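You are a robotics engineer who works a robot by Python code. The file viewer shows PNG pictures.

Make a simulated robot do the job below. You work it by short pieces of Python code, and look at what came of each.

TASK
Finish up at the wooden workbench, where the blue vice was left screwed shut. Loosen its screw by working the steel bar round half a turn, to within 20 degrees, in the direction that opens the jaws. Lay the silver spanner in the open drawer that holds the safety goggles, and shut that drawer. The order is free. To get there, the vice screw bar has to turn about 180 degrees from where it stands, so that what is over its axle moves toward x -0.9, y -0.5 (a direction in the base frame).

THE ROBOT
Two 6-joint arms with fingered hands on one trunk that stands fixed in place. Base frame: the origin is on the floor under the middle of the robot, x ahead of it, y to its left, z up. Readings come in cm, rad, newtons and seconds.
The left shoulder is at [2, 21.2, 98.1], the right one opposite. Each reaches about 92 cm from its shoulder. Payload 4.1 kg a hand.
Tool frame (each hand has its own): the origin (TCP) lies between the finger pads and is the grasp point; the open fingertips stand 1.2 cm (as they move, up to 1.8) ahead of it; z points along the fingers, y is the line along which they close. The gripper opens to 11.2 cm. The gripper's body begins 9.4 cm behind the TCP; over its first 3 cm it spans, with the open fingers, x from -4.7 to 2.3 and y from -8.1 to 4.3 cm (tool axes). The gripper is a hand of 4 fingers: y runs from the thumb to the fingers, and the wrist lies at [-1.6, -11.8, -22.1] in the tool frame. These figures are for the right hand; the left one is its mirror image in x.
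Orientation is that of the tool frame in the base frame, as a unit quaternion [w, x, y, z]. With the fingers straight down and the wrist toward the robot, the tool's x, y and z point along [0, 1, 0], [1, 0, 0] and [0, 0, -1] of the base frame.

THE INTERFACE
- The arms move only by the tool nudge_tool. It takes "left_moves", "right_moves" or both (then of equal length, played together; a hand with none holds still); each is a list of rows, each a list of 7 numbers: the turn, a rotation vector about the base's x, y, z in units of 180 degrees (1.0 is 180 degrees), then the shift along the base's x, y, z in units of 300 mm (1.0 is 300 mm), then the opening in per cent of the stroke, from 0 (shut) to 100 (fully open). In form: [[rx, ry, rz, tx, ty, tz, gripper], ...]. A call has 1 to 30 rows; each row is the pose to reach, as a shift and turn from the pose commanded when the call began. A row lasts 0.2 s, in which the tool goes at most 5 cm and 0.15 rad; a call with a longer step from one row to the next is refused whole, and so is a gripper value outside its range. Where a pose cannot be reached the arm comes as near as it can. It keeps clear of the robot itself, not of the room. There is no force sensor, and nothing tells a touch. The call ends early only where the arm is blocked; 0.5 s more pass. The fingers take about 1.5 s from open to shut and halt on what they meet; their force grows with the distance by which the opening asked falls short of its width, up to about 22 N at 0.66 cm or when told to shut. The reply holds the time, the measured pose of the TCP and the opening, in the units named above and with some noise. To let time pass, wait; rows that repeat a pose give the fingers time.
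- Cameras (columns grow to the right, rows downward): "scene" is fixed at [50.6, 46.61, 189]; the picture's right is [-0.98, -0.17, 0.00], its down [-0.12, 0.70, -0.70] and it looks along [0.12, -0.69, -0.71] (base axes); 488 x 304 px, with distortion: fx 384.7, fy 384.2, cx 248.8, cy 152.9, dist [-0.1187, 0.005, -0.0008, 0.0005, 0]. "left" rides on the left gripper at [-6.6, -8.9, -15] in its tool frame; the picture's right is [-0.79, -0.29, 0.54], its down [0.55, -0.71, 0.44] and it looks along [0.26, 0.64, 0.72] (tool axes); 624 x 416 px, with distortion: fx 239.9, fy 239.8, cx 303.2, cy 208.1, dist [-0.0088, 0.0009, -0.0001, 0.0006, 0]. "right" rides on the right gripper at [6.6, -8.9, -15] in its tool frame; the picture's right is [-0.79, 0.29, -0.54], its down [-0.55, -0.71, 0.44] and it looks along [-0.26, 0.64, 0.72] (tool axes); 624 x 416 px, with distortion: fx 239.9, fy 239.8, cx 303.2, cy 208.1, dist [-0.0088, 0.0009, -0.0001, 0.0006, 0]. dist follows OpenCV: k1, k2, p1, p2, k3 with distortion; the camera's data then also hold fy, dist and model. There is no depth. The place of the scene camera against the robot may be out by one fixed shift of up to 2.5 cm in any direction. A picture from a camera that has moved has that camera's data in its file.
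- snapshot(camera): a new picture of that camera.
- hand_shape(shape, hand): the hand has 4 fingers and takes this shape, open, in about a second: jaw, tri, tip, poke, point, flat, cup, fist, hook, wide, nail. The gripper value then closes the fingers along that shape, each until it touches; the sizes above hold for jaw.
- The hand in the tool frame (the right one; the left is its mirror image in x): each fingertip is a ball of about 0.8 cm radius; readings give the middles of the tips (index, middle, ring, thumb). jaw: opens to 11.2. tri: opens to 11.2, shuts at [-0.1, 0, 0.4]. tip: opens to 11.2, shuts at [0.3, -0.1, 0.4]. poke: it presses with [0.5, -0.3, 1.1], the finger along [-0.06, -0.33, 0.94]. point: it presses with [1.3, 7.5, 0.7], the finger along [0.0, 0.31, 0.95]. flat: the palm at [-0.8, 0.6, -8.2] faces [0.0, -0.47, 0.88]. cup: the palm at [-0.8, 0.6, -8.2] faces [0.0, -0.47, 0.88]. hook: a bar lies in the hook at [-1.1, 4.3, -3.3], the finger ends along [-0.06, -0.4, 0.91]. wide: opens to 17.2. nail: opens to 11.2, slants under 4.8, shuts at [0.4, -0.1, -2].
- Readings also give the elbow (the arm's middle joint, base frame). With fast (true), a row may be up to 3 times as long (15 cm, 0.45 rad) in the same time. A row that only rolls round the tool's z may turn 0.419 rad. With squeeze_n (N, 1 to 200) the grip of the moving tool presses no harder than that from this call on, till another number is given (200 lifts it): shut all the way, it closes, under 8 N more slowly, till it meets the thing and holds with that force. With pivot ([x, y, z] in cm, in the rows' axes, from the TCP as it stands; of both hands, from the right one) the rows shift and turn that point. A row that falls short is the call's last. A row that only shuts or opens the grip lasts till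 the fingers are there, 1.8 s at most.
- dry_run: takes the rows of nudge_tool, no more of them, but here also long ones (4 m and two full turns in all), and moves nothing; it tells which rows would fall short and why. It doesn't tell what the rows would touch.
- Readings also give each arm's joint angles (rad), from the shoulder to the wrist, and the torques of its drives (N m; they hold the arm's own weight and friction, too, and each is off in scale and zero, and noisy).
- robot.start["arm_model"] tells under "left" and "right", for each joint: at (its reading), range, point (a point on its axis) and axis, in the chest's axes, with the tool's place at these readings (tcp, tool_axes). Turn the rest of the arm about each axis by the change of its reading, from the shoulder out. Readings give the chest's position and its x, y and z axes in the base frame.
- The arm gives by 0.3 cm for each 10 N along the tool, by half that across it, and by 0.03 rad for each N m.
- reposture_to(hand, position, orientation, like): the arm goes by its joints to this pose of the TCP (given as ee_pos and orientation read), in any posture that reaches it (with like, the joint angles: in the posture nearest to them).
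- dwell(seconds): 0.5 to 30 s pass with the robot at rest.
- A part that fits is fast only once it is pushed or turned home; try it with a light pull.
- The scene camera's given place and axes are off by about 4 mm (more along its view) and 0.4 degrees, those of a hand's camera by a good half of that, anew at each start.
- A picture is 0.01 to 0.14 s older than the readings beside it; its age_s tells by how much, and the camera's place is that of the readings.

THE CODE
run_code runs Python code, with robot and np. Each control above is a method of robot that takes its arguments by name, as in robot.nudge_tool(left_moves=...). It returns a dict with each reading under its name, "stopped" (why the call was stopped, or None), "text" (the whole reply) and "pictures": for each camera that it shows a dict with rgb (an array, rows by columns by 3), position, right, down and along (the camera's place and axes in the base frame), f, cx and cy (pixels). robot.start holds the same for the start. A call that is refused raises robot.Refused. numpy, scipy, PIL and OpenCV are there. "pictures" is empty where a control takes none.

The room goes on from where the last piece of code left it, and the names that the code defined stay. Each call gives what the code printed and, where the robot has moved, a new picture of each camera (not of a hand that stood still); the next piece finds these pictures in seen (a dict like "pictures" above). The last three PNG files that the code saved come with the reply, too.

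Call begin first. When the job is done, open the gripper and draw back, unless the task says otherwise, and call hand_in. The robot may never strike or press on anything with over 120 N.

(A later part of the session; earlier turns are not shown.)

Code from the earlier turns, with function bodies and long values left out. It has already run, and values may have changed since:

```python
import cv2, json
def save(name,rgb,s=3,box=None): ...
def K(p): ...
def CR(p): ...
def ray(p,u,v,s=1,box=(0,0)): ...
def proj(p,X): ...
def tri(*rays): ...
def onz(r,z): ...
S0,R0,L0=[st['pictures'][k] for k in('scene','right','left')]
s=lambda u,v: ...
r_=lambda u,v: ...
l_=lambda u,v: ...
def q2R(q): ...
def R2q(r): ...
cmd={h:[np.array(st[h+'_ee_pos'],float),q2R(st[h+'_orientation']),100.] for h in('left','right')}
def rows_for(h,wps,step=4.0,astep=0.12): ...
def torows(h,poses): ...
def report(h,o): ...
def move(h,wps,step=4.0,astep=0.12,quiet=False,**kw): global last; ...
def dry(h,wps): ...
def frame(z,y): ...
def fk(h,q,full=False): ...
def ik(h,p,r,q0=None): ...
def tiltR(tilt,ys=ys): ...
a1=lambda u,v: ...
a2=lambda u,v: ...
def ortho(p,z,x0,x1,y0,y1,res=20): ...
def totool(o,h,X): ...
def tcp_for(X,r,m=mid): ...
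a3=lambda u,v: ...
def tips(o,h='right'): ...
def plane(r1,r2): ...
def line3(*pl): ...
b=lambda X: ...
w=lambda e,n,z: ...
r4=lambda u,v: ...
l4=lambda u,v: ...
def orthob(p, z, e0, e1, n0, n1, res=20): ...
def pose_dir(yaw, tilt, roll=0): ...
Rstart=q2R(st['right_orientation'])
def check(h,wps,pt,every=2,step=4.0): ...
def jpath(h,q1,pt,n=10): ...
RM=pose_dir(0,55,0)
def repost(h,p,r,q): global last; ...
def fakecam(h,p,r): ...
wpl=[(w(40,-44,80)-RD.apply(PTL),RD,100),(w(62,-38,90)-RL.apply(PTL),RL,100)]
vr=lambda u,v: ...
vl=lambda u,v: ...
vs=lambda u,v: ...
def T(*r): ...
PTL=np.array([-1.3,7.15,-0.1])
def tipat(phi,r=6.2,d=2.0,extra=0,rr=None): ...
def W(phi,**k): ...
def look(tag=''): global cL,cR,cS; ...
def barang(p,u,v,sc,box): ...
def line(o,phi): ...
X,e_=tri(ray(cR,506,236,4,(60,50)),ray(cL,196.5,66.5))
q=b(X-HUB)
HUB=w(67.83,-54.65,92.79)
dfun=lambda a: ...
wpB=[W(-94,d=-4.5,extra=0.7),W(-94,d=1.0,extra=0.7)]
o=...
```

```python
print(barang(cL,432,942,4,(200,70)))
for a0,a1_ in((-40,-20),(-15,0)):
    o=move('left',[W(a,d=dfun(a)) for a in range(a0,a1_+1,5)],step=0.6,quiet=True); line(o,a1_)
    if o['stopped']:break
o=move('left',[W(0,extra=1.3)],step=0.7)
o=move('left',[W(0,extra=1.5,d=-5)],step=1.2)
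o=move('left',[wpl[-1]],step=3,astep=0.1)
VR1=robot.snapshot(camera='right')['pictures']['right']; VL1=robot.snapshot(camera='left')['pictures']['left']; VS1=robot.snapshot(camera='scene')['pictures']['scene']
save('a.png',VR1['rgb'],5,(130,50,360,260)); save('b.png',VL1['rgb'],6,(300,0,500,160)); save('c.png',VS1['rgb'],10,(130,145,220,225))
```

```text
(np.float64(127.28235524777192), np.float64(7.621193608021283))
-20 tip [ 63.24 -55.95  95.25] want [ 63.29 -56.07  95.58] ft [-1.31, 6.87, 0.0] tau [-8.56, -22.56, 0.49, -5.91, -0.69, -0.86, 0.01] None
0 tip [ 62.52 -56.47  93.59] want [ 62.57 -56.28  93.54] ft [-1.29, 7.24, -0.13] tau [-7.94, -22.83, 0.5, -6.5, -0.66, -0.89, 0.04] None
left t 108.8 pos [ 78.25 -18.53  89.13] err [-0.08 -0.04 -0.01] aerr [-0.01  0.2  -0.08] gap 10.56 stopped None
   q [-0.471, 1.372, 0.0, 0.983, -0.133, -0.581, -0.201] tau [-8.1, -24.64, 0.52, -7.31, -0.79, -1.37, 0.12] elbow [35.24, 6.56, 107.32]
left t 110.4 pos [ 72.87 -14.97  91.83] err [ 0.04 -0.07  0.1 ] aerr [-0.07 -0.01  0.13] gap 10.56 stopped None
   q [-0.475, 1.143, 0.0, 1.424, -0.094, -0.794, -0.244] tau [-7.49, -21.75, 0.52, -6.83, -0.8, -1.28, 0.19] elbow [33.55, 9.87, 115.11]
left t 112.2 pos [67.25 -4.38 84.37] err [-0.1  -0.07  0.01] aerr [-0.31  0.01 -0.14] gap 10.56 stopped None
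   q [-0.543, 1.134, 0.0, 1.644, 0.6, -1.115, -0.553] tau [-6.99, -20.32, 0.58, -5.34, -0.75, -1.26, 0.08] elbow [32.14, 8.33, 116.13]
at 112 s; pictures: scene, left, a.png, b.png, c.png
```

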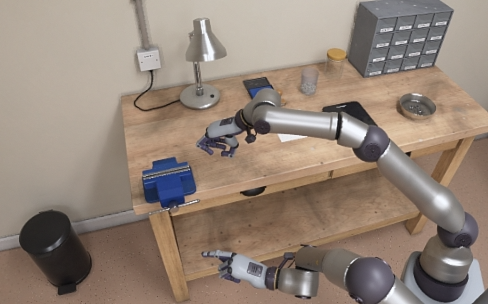

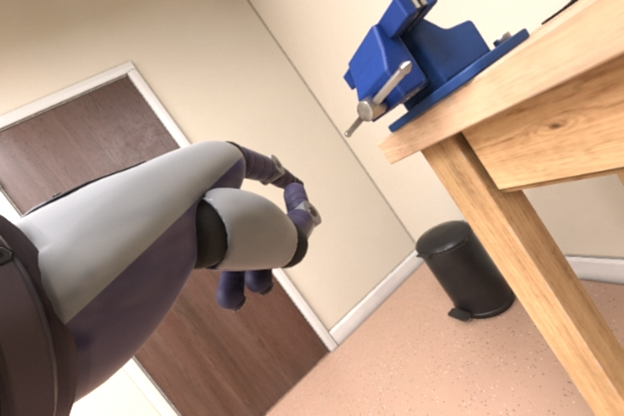

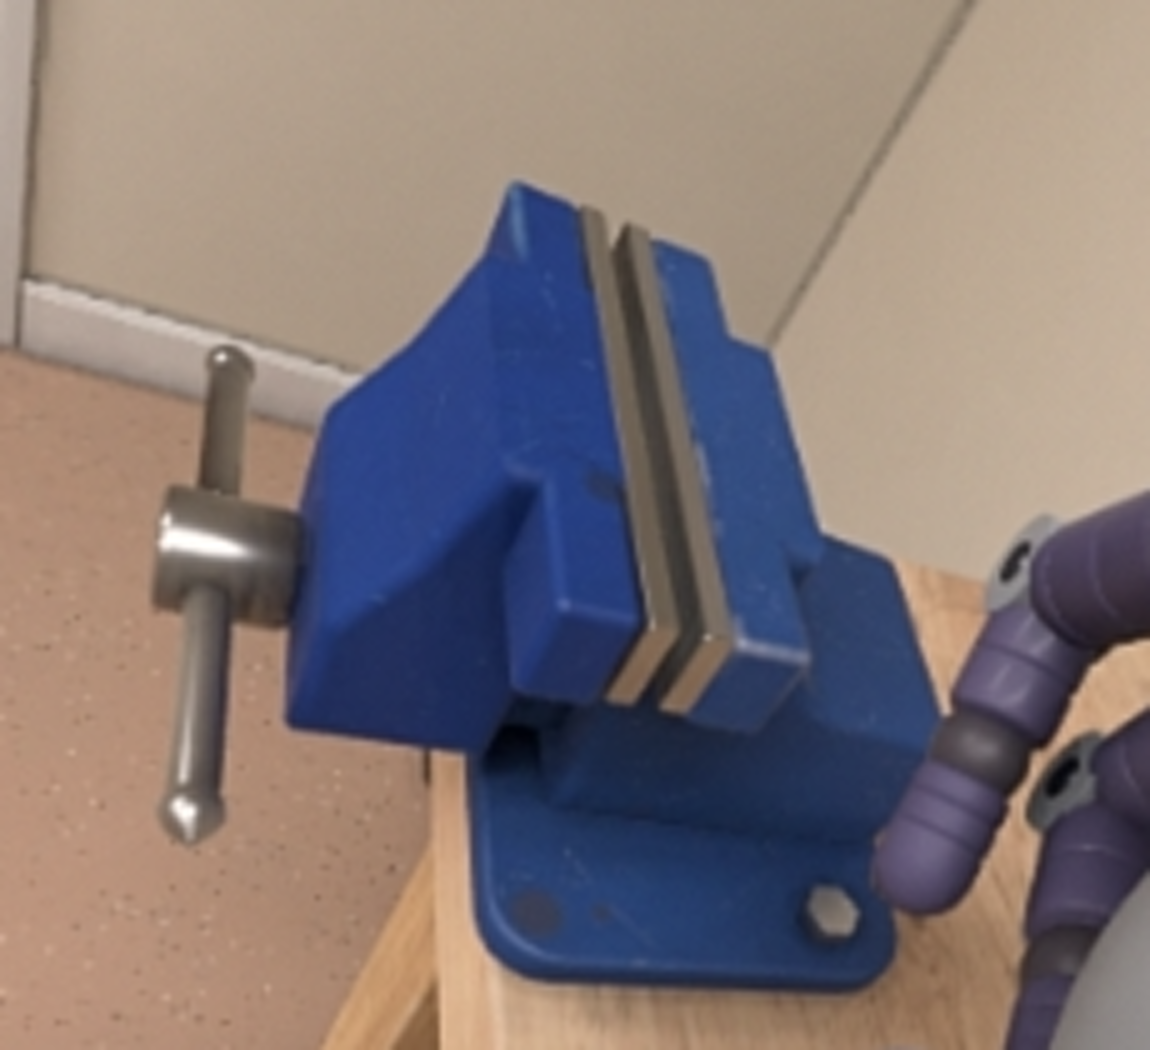

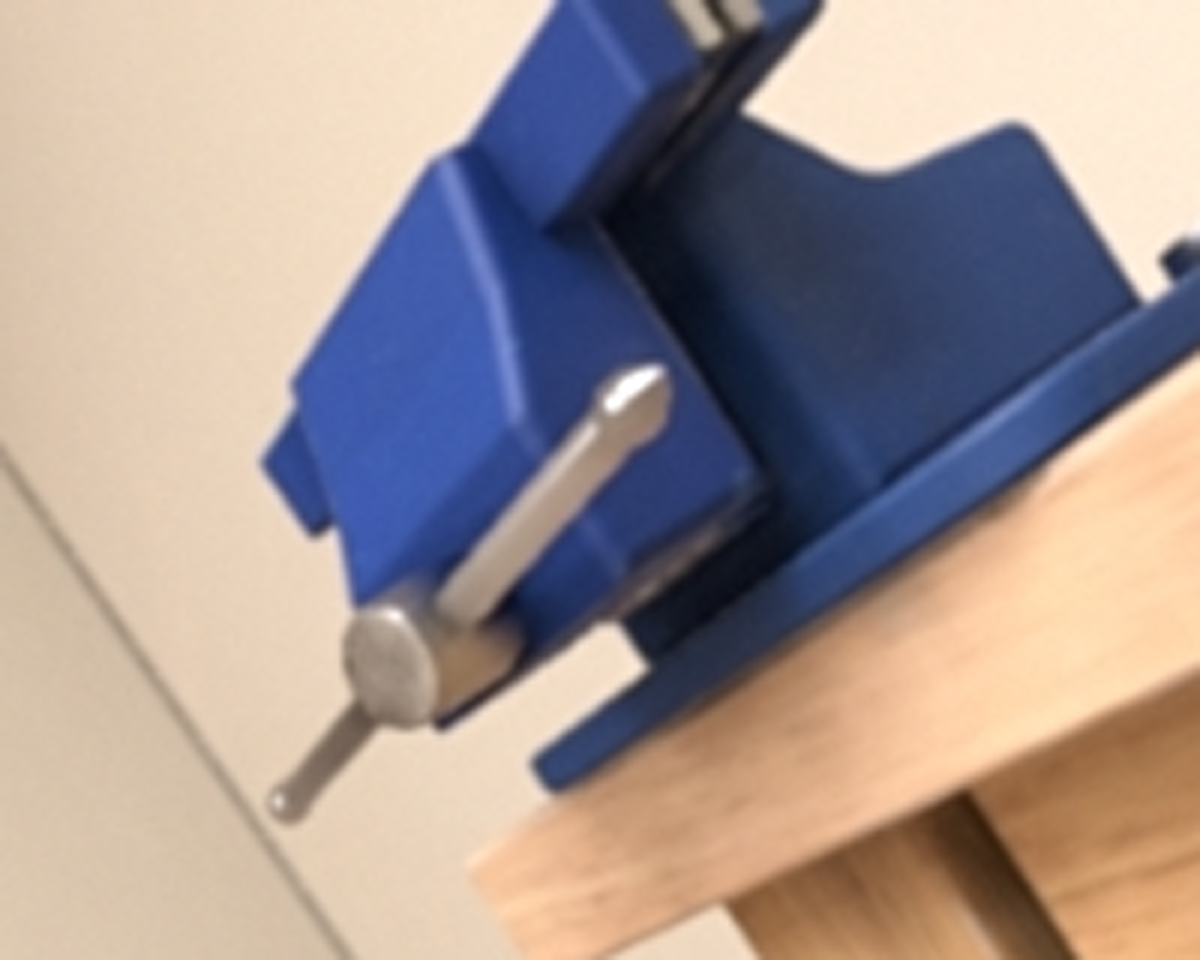

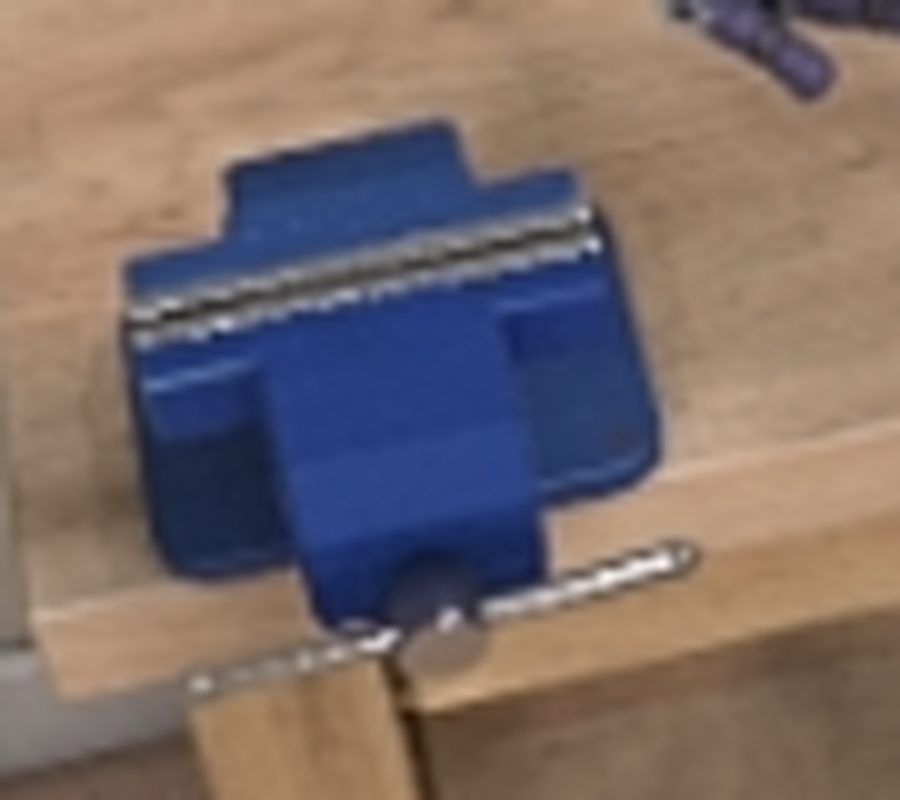

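```python
vr1=lambda u,v:ray(VR1,u,v,5,(130,50)); vl1=lambda u,v:ray(VL1,u,v,6,(300,0))
nk=T(vr1(192,811),vl1(634,404))[0]; fkn=T(vr1(229,368),vl1(288,805))[0]; print(nk,fkn)
ang=np.degrees(np.arctan2(fkn[2]-nk[2],fkn[0]-nk[0])); print('turn',180+ang-0.3)
o=move('right',[([41.3,-46.9,113],Rstart,20)],step=3.5)
wpe=[(w(42,-33,92)-RM.apply(PTL),RM,100)]
dry('left',wpe)
o=move('left',wpe,step=3,astep=0.1)
for h in('left','right'):
    o=robot.hand_shape(shape='jaw',hand=h); last=o; cmd[h][2]=100.
    o=move(h,[(None,None,100)]*2)
o=robot.dwell(seconds=2)
SF=robot.snapshot(camera='scene')['pictures']['scene']; RF=robot.snapshot(camera='right')['pictures']['right']; LF=robot.snapshot(camera='left')['pictures']['left']
save('a.png',SF['rgb'],3)
d=np.abs(cv2.GaussianBlur(SF['rgb'],(3,3),0).astype(int)-cv2.GaussianBlur(S0['rgb'],(3,3),0)).clip(0,85).astype(np.uint8)*3
save('b.png',d,2); save('c.png',LF['rgb'],2)
```

```text
[ 60.27 -54.72  93.14] [ 75.43 -54.46  92.26]
turn 176.36596003222635
right t 114.7 pos [ 41.34 -46.91 112.93] err [ 0.04 -0.01 -0.07] aerr [ 0.1   0.06 -0.26] gap 2.19 stopped None
   q [0.108, -0.094, 0.0, 1.752, -0.651, 0.867, 0.517] tau [-2.09, -8.03, 0.32, -6.77, -1.13, -0.64, 0.09] elbow [2.11, -33.82, 133.1]
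every row is in reach
left fingertips at the last pose, as now bent (base frame): [[52.4, -10.6, 92.0], [49.7, 0.0, 90.5], [50.9, 1.3, 90.8], [49.6, -6.6, 92.2]]
left t 117.4 pos [50.84 -4.86 87.82] err [-0.08 -0.15  0.  ] aerr [0.28 0.07 0.07] gap 10.56 stopped None
   q [-0.234, 0.721, 0.0, 2.25, -0.881, -0.831, -0.031] tau [-5.54, -16.17, 0.47, -4.02, -0.42, -1.42, 0.14] elbow [28.75, 23.95, 124.08]
left t 118.9 pos [50.88 -4.85 87.84] err [-0.04 -0.14  0.02] aerr [0.02 0.04 0.19] gap 10.74 stopped None
   q [-0.232, 0.723, 0.0, 2.25, -0.881, -0.834, -0.03] tau [-5.85, -15.94, 0.46, -4.18, -0.31, -1.36, 0.11] elbow [28.75, 23.95, 124.08]
right t 120.4 pos [ 41.37 -46.91 112.93] err [ 0.07 -0.01 -0.07] aerr [ 0.04  0.16 -0.1 ] gap 11.17 stopped None
   q [0.106, -0.093, 0.0, 1.751, -0.653, 0.871, 0.515] tau [-1.72, -8.41, 0.24, -6.68, -1.04, -0.72, 0.05] elbow [2.53, -34.23, 133.15]
at 122 s; pictures: scene, right, left, a.png, b.png, c.png
```

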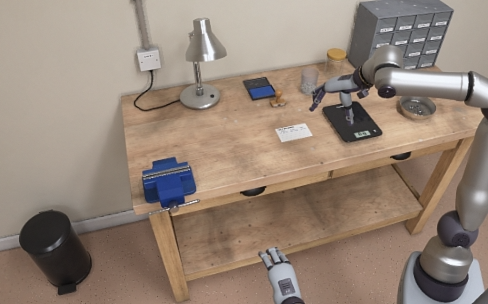

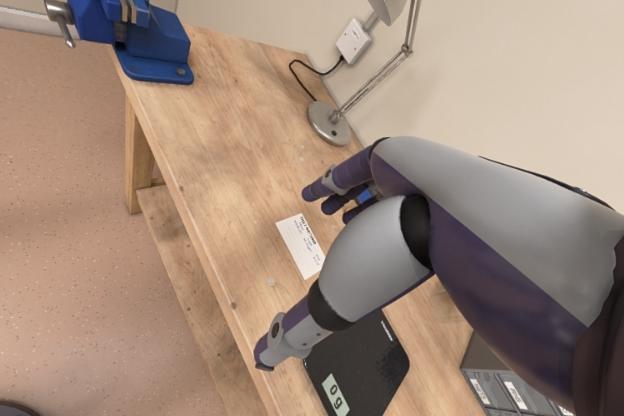

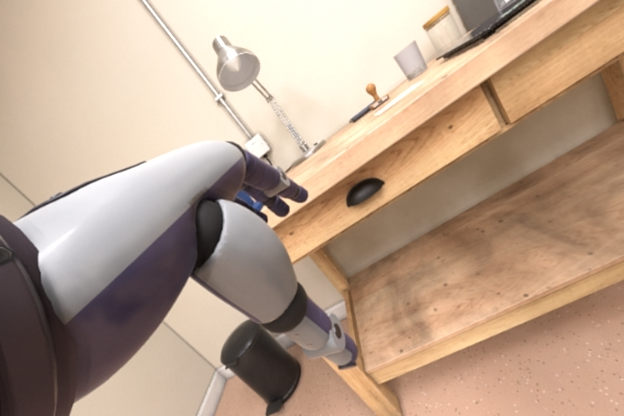

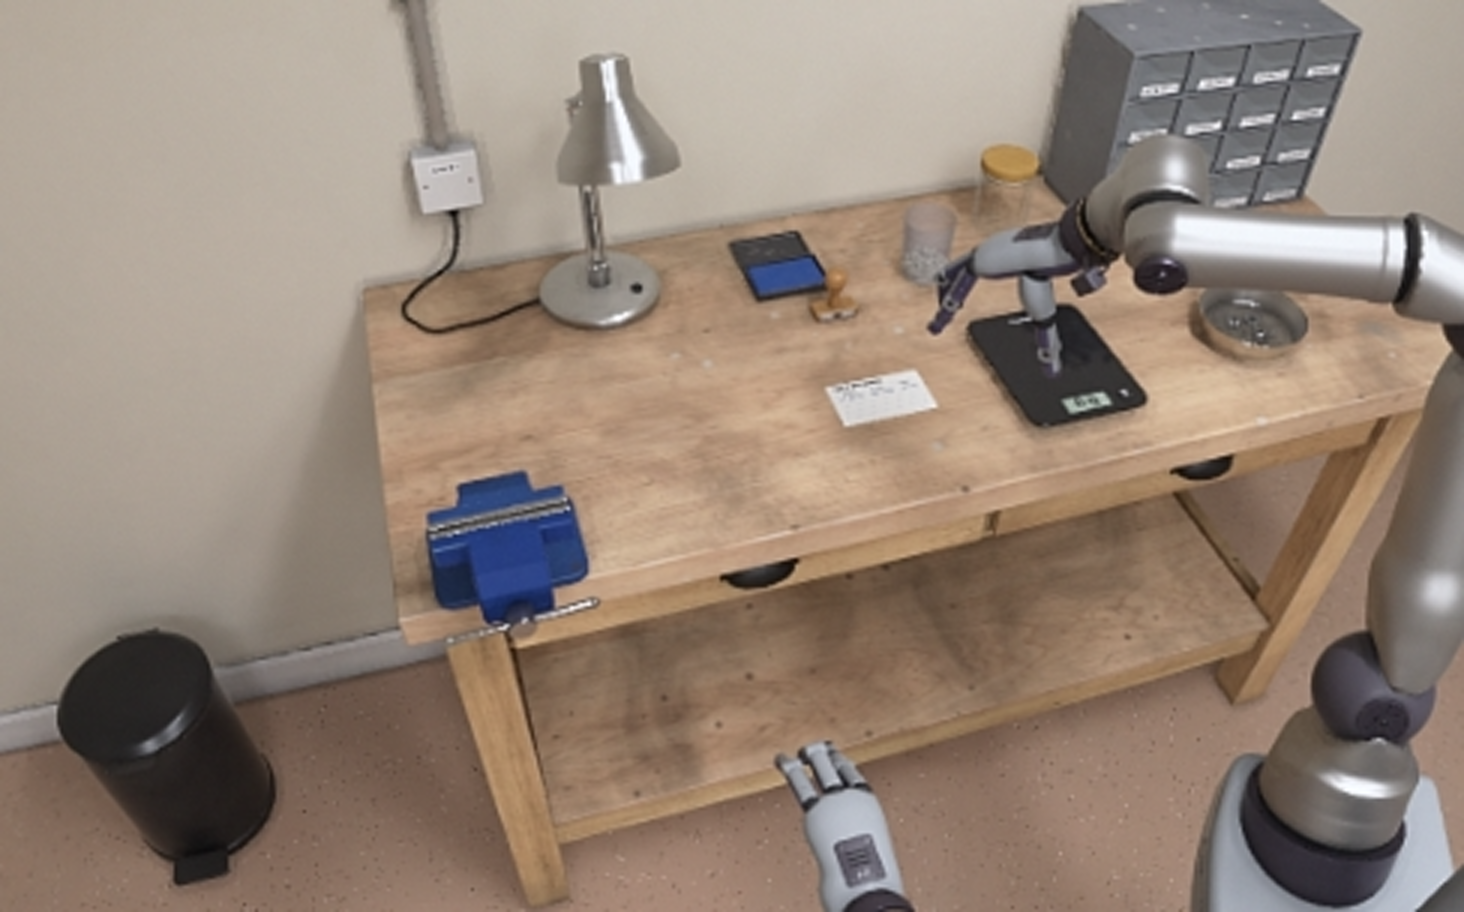

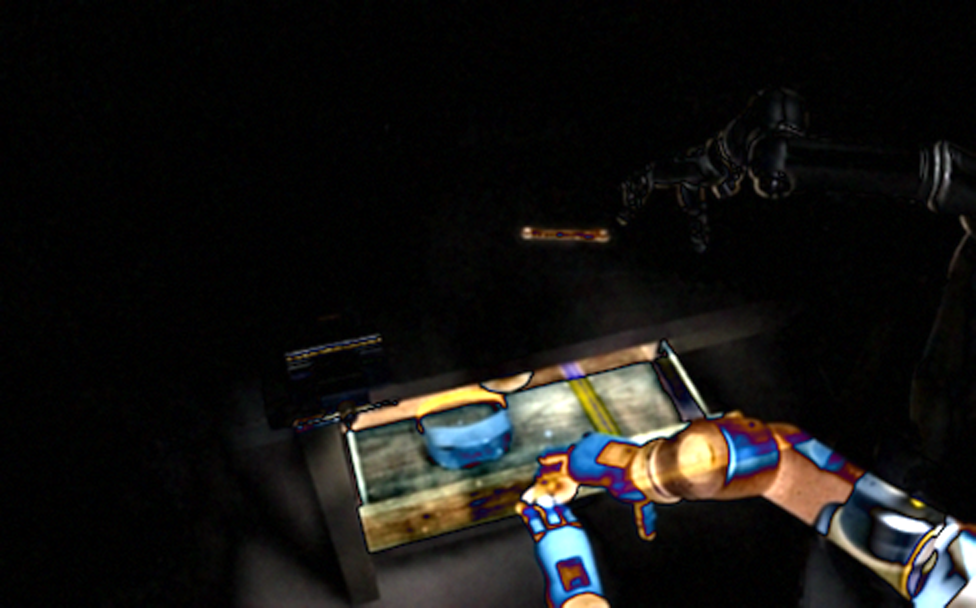

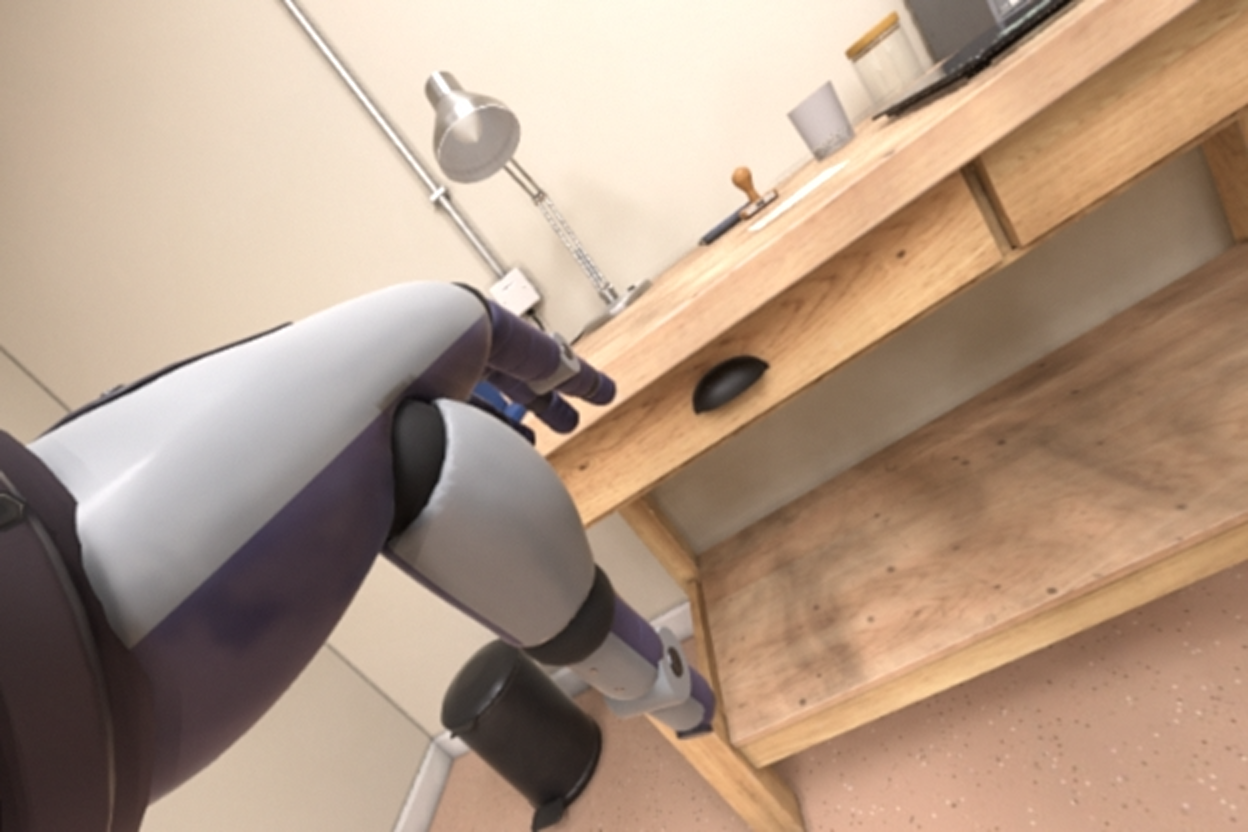

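Request:
hand_in()

```text
Handed in.
```

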